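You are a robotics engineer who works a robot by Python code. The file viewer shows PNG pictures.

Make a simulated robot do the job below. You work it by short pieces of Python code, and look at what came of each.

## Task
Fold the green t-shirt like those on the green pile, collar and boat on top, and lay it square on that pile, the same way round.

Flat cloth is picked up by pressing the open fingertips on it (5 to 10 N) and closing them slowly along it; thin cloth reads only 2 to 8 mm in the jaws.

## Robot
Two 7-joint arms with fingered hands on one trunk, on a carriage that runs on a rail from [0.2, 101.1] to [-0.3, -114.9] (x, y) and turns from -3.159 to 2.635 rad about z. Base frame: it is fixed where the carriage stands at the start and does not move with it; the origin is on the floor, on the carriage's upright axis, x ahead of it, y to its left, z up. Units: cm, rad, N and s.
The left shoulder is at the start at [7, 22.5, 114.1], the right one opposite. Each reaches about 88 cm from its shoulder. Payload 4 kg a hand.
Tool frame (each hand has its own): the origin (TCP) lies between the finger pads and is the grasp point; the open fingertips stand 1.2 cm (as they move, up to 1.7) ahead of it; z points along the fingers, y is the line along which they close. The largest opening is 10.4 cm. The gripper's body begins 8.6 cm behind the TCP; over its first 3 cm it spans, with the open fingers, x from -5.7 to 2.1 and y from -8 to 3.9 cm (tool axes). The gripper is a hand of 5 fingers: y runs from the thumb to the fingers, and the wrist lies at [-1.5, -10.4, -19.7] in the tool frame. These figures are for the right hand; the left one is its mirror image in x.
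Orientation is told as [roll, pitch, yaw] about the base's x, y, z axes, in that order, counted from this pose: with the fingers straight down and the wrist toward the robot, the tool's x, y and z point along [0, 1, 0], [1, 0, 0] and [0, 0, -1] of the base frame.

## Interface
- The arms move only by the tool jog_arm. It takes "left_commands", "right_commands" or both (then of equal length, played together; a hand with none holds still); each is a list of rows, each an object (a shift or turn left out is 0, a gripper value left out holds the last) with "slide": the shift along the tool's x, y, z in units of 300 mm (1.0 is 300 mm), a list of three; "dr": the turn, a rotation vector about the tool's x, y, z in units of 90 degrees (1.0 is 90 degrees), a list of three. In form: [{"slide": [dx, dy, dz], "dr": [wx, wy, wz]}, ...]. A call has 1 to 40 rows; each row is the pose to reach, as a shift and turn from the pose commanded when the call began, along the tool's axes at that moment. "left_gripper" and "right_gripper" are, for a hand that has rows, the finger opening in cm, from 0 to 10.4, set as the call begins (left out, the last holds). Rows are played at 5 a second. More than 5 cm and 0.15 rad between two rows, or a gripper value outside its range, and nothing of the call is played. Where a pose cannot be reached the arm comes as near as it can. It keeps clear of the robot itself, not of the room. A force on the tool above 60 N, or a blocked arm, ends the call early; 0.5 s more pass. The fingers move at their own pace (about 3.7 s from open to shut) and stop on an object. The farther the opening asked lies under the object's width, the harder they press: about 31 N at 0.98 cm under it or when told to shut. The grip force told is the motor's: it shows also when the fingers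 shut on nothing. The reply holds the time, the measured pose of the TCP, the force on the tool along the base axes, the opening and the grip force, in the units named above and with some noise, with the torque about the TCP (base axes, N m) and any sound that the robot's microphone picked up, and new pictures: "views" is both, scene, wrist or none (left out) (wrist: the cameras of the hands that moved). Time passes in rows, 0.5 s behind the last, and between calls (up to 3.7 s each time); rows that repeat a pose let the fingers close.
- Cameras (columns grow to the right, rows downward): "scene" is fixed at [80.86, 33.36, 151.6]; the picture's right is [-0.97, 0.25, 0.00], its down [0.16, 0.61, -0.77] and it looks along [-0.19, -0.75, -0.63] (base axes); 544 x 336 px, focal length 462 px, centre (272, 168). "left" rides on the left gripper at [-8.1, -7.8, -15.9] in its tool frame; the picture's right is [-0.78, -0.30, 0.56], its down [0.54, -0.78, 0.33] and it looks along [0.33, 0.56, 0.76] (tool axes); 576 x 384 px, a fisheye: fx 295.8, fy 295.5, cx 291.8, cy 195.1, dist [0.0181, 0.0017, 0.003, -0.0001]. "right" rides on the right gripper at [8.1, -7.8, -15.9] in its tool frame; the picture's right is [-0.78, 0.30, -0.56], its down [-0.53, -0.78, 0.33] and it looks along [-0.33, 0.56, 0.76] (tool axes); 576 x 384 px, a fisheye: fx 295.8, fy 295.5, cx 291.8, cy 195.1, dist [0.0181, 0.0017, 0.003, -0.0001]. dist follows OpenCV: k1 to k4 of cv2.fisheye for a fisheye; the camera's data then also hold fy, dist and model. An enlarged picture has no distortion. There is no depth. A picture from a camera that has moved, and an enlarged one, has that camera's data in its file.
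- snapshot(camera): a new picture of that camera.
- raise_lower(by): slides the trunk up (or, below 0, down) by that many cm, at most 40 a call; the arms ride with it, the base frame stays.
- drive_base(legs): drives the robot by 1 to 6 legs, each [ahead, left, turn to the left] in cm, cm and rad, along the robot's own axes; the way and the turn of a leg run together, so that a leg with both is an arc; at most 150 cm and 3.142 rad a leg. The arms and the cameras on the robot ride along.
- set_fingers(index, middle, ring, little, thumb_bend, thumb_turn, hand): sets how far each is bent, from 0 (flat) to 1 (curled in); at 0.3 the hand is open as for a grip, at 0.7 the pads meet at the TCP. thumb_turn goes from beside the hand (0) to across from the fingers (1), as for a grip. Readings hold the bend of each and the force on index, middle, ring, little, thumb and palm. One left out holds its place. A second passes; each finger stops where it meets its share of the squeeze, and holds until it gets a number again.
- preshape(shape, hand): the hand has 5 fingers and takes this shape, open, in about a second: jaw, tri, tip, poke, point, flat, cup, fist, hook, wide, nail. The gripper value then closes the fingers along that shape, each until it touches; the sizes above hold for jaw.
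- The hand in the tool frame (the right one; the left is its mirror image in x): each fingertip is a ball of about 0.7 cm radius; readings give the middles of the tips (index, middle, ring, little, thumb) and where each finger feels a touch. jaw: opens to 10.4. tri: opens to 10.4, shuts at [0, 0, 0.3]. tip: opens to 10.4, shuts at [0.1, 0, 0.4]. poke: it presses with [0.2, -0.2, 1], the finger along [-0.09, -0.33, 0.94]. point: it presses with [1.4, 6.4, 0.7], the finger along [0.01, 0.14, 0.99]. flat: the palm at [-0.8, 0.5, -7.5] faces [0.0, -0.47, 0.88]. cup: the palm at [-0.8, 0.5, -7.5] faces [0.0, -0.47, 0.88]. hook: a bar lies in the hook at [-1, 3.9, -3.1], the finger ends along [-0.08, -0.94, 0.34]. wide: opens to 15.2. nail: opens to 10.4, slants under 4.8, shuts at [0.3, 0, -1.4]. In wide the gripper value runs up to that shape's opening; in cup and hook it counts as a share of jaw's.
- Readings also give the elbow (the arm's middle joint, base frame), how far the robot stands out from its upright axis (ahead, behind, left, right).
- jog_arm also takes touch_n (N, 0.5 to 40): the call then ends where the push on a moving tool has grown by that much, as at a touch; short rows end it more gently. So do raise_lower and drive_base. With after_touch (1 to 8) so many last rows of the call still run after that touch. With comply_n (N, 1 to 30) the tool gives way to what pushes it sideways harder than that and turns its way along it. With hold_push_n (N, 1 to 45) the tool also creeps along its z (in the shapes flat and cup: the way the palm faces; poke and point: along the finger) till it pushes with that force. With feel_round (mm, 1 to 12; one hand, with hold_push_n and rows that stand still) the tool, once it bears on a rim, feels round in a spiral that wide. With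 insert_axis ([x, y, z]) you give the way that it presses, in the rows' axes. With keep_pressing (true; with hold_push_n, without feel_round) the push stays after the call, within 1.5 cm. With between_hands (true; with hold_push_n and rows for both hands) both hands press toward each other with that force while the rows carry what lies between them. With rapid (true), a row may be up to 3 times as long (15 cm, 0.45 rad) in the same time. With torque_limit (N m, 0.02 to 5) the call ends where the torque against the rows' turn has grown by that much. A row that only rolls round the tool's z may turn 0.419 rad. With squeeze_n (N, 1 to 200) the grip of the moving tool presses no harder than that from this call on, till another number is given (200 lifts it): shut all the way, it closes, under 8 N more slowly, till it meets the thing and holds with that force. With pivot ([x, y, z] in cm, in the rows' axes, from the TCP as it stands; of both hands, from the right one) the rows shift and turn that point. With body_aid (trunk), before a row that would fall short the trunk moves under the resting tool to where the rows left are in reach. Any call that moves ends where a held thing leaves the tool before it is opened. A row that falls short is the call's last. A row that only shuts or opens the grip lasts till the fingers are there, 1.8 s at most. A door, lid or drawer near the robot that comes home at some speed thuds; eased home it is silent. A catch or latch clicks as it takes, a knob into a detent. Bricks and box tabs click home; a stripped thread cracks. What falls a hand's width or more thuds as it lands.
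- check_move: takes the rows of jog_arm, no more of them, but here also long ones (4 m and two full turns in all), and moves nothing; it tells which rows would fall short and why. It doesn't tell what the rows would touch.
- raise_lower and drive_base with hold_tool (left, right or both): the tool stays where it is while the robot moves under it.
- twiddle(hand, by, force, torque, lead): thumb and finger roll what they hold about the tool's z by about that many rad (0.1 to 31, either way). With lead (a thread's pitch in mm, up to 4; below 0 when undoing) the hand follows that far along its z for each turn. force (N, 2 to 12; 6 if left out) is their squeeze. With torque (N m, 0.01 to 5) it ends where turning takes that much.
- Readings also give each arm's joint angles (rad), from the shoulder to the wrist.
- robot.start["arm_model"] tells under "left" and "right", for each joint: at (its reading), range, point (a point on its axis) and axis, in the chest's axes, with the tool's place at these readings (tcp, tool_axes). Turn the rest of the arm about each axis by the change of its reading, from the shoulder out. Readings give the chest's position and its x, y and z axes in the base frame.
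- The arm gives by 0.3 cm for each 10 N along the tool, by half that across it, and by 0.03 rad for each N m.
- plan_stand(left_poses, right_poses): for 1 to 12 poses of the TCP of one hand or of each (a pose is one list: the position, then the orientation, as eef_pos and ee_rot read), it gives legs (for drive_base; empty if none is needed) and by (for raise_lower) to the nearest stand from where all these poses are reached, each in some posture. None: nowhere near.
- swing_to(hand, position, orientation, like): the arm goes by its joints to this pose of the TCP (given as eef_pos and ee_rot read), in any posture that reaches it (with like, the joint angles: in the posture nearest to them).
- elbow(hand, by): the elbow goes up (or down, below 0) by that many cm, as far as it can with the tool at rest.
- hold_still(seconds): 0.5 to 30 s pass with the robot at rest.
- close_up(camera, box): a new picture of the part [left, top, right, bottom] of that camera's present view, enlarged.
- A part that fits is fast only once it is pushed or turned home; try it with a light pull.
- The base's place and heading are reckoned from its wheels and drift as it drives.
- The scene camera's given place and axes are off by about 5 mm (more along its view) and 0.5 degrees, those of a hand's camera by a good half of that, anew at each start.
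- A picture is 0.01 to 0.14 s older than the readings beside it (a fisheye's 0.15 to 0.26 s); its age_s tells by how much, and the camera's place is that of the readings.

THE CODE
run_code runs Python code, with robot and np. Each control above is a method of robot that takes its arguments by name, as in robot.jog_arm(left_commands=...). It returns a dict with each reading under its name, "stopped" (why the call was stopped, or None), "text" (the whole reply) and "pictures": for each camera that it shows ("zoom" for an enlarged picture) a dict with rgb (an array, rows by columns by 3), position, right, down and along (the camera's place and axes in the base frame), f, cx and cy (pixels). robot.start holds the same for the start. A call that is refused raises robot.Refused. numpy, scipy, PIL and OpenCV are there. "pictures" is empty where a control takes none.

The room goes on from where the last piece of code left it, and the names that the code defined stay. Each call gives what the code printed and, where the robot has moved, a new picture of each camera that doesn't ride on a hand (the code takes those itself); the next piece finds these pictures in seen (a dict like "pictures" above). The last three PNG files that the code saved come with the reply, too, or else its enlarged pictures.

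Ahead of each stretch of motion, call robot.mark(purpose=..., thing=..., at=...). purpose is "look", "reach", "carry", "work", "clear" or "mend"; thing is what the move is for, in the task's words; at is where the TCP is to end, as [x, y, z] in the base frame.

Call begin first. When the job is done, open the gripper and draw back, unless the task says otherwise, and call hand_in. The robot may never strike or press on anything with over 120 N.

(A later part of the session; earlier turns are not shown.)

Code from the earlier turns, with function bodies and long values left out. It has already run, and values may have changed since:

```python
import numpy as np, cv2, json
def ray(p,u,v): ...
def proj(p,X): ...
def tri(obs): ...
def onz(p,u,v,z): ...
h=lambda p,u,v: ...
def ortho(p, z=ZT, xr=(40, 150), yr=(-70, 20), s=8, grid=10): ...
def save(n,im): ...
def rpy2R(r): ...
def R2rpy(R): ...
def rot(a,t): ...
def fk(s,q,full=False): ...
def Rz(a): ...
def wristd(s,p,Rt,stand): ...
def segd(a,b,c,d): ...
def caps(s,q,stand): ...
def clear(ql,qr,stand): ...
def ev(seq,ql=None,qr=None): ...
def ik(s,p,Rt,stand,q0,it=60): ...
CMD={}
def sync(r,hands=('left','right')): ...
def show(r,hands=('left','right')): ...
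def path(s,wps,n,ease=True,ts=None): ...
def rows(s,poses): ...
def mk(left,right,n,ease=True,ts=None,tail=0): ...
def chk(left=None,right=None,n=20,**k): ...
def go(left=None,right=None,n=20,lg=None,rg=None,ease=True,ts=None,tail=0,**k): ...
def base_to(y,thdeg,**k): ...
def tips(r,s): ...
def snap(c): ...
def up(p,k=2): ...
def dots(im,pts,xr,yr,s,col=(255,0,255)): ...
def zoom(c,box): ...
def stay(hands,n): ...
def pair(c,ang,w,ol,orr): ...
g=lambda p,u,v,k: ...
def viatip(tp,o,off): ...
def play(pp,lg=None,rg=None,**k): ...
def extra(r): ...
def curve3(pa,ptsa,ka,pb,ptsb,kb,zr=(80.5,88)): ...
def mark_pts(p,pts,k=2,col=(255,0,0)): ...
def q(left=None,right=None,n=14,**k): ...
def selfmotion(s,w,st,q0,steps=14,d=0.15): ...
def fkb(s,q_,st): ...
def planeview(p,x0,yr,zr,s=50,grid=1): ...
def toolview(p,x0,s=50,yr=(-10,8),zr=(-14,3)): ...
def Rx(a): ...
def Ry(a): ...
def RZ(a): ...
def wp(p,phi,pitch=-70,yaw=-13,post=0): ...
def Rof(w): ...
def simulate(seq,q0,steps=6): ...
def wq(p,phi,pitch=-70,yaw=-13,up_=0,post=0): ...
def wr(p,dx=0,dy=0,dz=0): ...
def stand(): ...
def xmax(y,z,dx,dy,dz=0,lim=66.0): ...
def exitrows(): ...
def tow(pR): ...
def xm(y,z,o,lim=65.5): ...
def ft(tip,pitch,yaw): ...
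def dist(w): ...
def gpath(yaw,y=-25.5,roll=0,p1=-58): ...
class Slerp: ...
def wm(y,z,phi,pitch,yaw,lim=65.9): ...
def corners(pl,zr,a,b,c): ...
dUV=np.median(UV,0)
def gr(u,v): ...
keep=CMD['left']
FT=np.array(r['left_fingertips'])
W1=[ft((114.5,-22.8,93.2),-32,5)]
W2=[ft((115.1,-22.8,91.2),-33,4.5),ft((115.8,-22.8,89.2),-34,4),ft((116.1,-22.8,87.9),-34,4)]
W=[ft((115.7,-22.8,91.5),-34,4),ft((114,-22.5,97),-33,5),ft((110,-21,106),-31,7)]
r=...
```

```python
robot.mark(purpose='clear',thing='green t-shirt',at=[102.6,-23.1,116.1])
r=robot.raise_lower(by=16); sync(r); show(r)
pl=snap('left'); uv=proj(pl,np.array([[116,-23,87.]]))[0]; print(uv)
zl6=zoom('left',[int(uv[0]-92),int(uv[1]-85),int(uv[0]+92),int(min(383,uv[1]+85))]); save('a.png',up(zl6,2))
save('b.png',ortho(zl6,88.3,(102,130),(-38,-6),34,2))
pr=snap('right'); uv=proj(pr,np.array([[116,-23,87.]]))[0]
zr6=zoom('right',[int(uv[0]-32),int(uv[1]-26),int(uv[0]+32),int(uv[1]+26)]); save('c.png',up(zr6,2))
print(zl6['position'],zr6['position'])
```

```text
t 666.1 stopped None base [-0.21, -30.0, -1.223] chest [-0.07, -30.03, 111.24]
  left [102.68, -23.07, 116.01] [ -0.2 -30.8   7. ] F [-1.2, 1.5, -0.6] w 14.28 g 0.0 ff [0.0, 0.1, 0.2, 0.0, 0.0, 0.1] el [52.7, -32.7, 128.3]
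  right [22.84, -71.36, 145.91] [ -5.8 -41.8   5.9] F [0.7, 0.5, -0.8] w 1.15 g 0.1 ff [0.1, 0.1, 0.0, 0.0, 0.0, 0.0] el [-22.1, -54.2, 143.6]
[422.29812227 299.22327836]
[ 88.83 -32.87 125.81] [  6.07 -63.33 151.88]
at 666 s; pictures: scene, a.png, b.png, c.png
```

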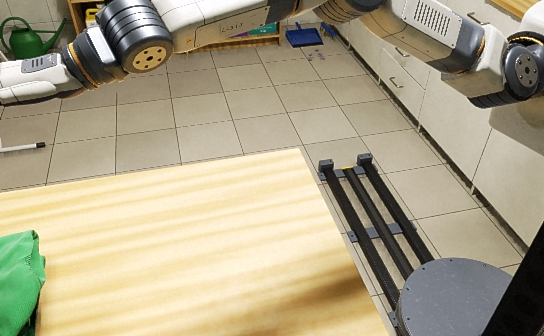

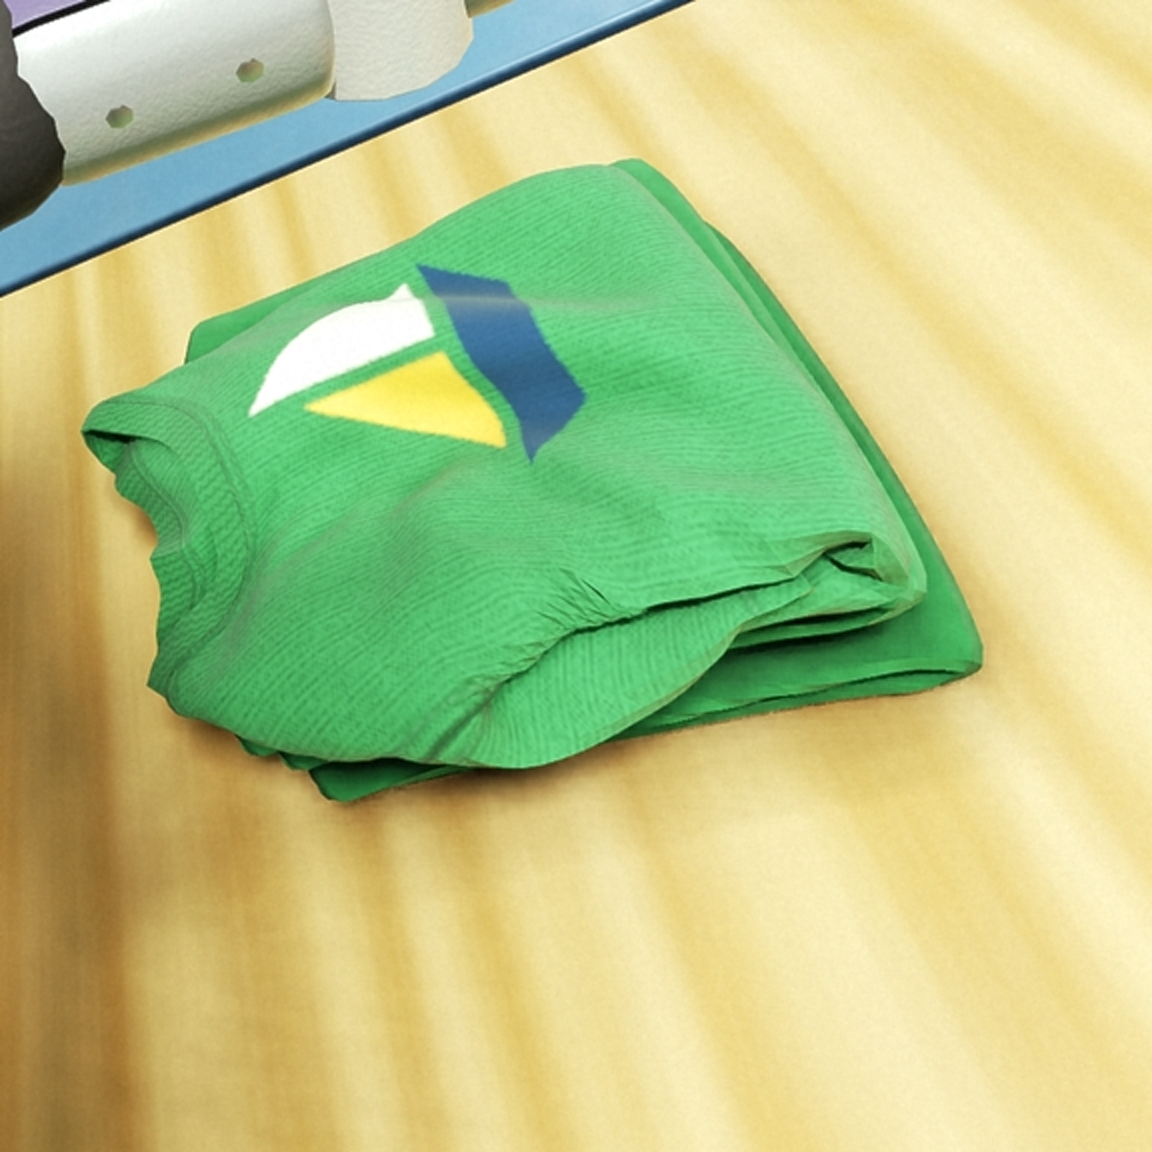

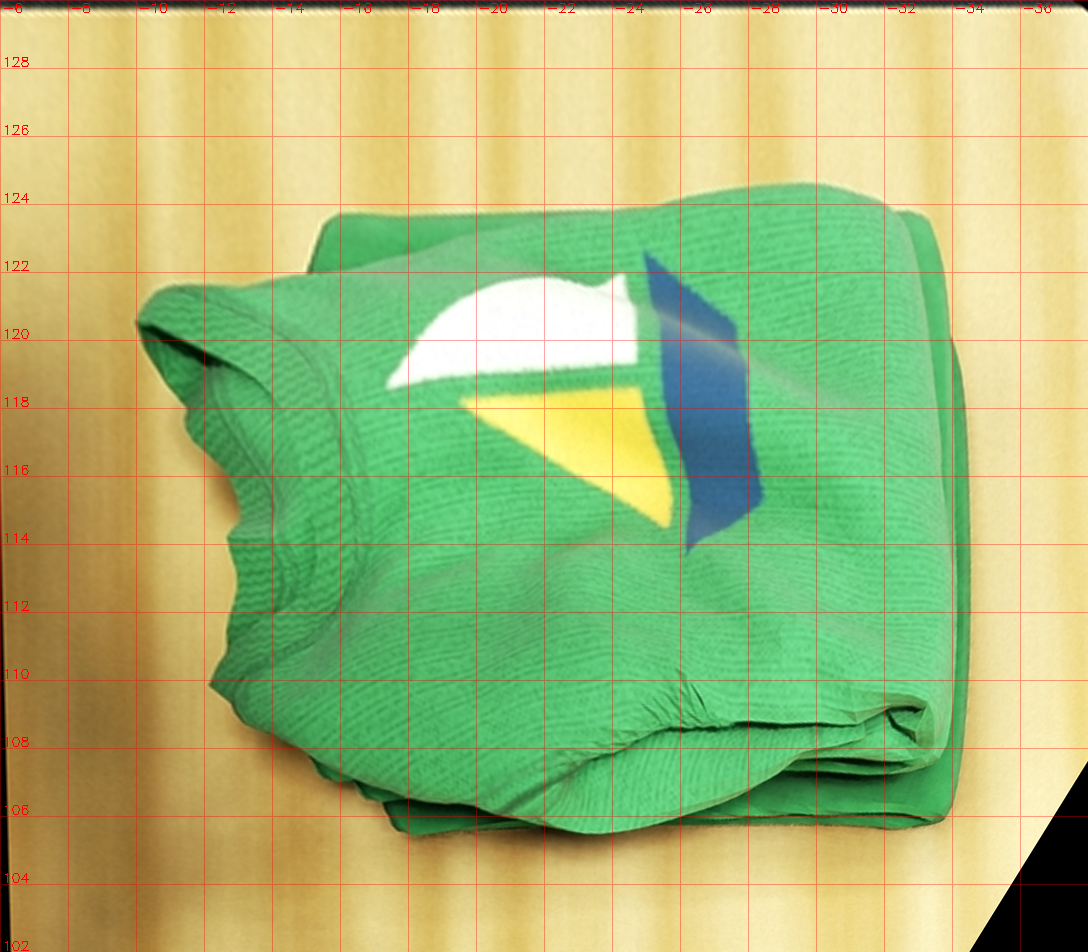

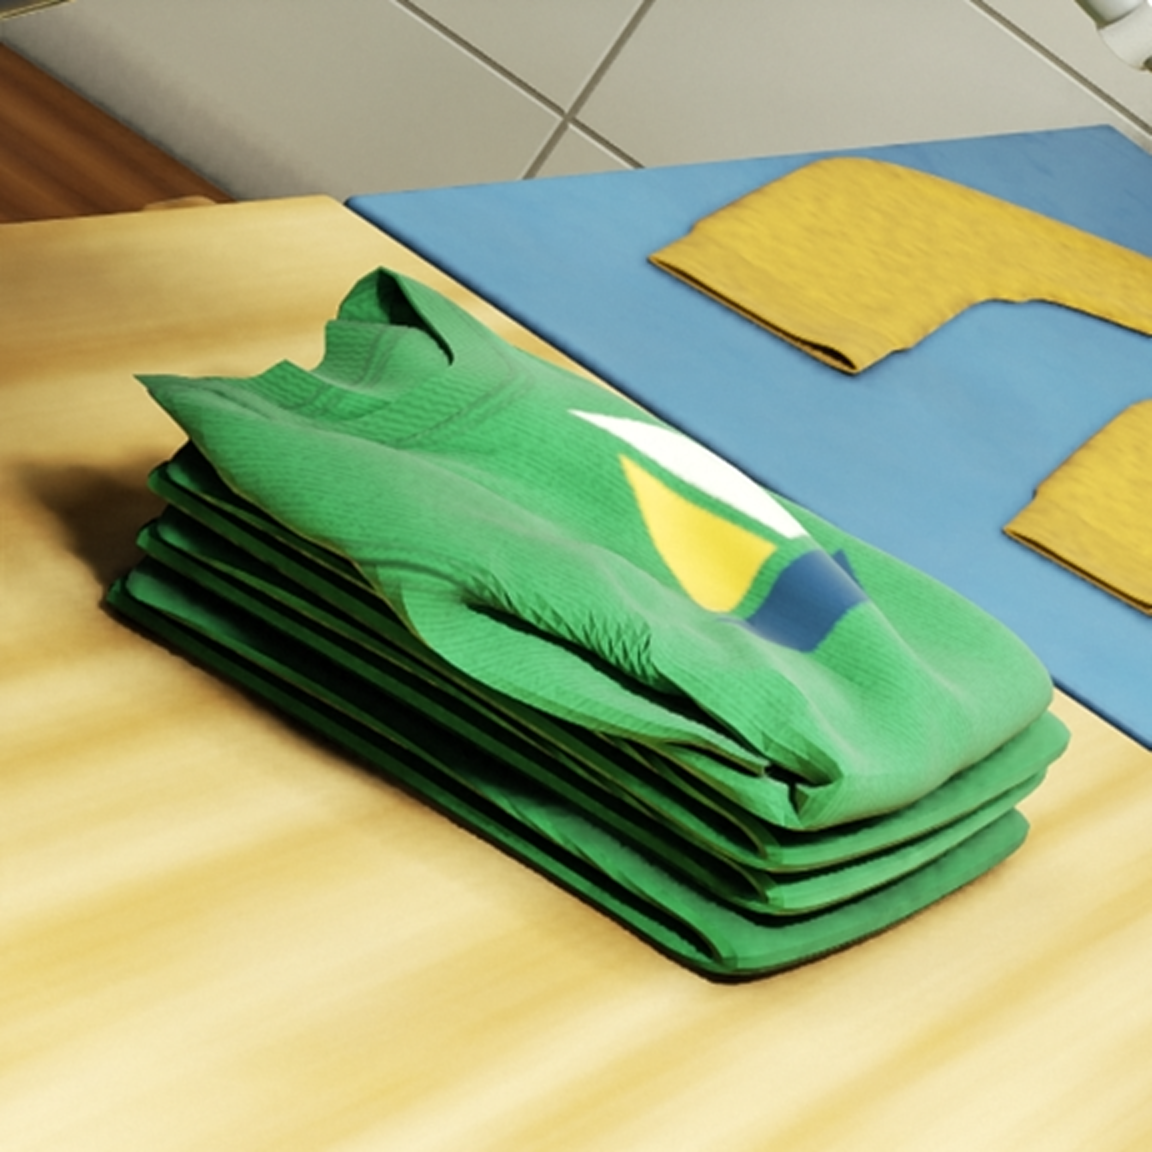

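```python
ref=np.array([109.09,-33.95,81.42]); 
K={'near fold top':((872,535),(842,778)),'near sh':((147,686),(133,375)),'notch':((150,560),(286,360)),'far collar':((81,433),(382,267)),
'white tip':((249,415),(569,410)),'yellow tip':((304,408),(620,454)),'yellow mast':((444,351),(779,545)),'white mast':((435,335),(808,535)),'yellow near':((505,447),(728,611)),
'hull far top':((416,264),(845,550)),'hull far bot':((505,282),(866,597)),'hull near bot':((584,398),(813,651)),'far fold':((622,168),(1053,690)),'pile top far fold':((640,161),(1067,735)),'pile bottom near fold':((980,668),(735,975))}
def gr6(u,v):
    p_,a,b=g(zr6,u,v,2); return (p_,a-dUV[0],b-dUV[1])
for k_,(a,c) in K.items(): print(k_,*tri([g(zl6,*a,2),gr6(*c)]))
```

```text
near fold top [108.6  -33.27  89.58] [0.02, 0.02]
near sh [110.65 -11.19  86.8 ] [0.12, 0.12]
notch [114.44 -12.35  87.84] [0.08, 0.08]
far collar [119.11 -10.89  89.86] [0.05, 0.05]
white tip [116.85 -18.28  90.55] [0.02, 0.02]
yellow tip [116.51 -20.26  90.43] [0.0, 0.0]
yellow mast [116.59 -25.4   90.82] [0.02, 0.02]
white mast [116.77 -25.64  91.56] [0.22, 0.22]
yellow near [113.94 -26.    89.19] [0.22, 0.22]
hull far top [121.95 -25.2   89.09] [0.1, 0.1]
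hull far bot [119.34 -27.64  89.54] [0.14, 0.14]
hull near bot [114.63 -28.57  89.3 ] [0.08, 0.08]
far fold [123.52 -32.69  88.21] [0.03, 0.03]
pile top far fold [125.84 -33.34  85.72] [0.04, 0.04]
pile bottom near fold [109.22 -33.92  81.  ] [0.04, 0.04]
at 666 s; pictures: none, as the robot has not moved
```

```python
for W in ([[78,-24,122,0,-40,12]],[[82,-22,121,0,-40,15]],[[88,-22,120,0,-35,12]]):
    wr=tow(CMD['right'])
    ok=q(left=W,right=[list(wr)],n=18)
    if ok: break
print(ok,W)
if ok:
    robot.mark(purpose='clear',thing='green t-shirt',at=W[-1][:3])
    r=go(left=W,right=[list(wr)],n=18,lg=10.4,rg=10.4)
    pl=snap('left'); save('a.png',up(pl,2))
    pr=snap('right'); save('b.png',up(pr,2)); uv=proj(pr,np.array([[116,-23,87.]]))[0]
    zr7=zoom('right',[int(uv[0]-32),int(uv[1]-26),int(uv[0]+32),int(uv[1]+26)]); save('c.png',zr7['rgb'])
```

```text
['every row is in reach']
True [[78, -24, 122, 0, -40, 12]]
t 671.4 stopped None base [-0.21, -30.0, -1.223] chest [-0.09, -30.01, 111.19]
  left [77.93, -23.94, 122.05] [ -0.1 -39.9  11.8] F [-1.1, 1.6, -1.0] w 10.15 g 0.1 ff [0.0, 0.1, 0.0, 0.0, 0.1, 0.1] el [43.8, -54.3, 121.5]
  right [22.82, -71.33, 145.98] [ -5.9 -41.8   6. ] F [0.6, 0.4, -1.0] w 10.25 g 0.0 ff [0.0, 0.0, 0.1, 0.1, 0.2, 0.0] el [-22.0, -54.2, 143.6]
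  >> left joints allow a turn about the tool's z of: [2.443, -3.491]
  >> right joints allow a turn about the tool's z of: [0.349, -1.047]
at 671 s; pictures: scene, a.png, b.png, c.png
```

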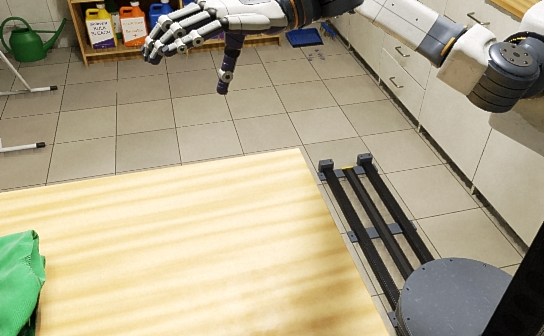

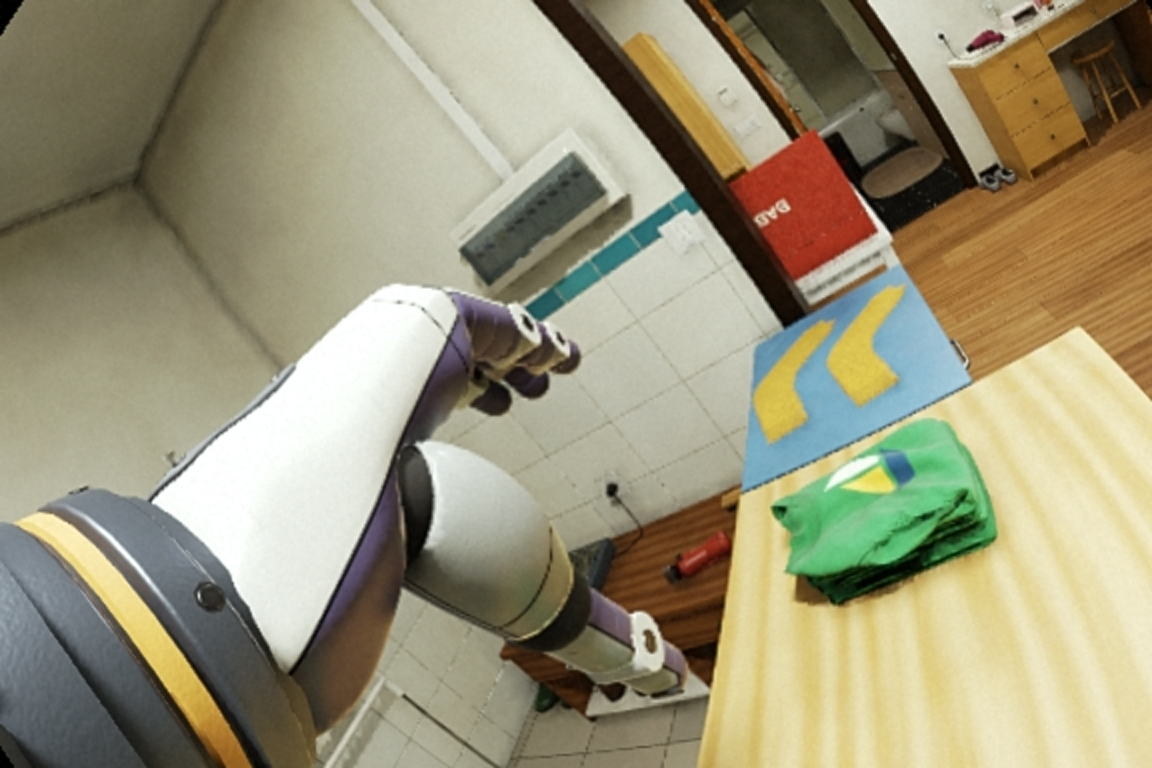

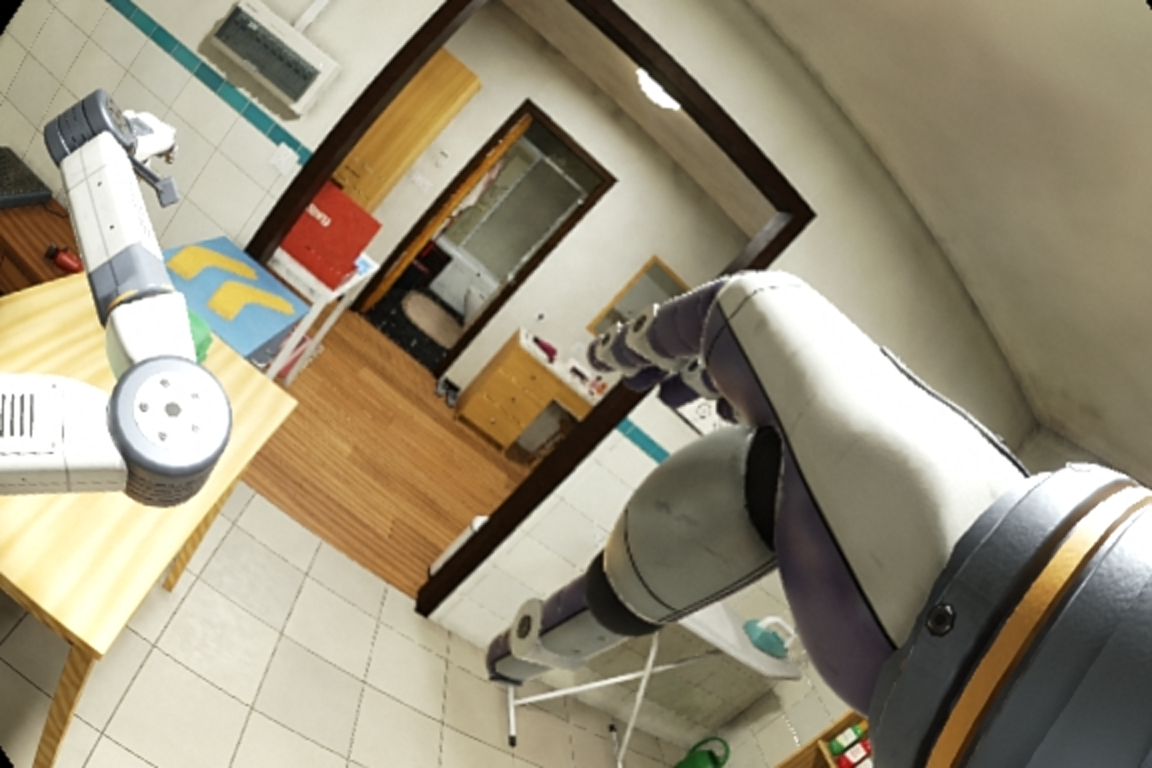

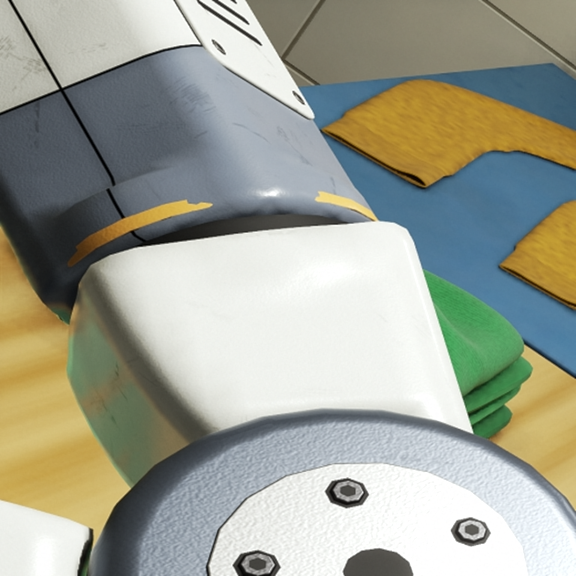

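Request:
hand_in()

```text
Handed in.
```

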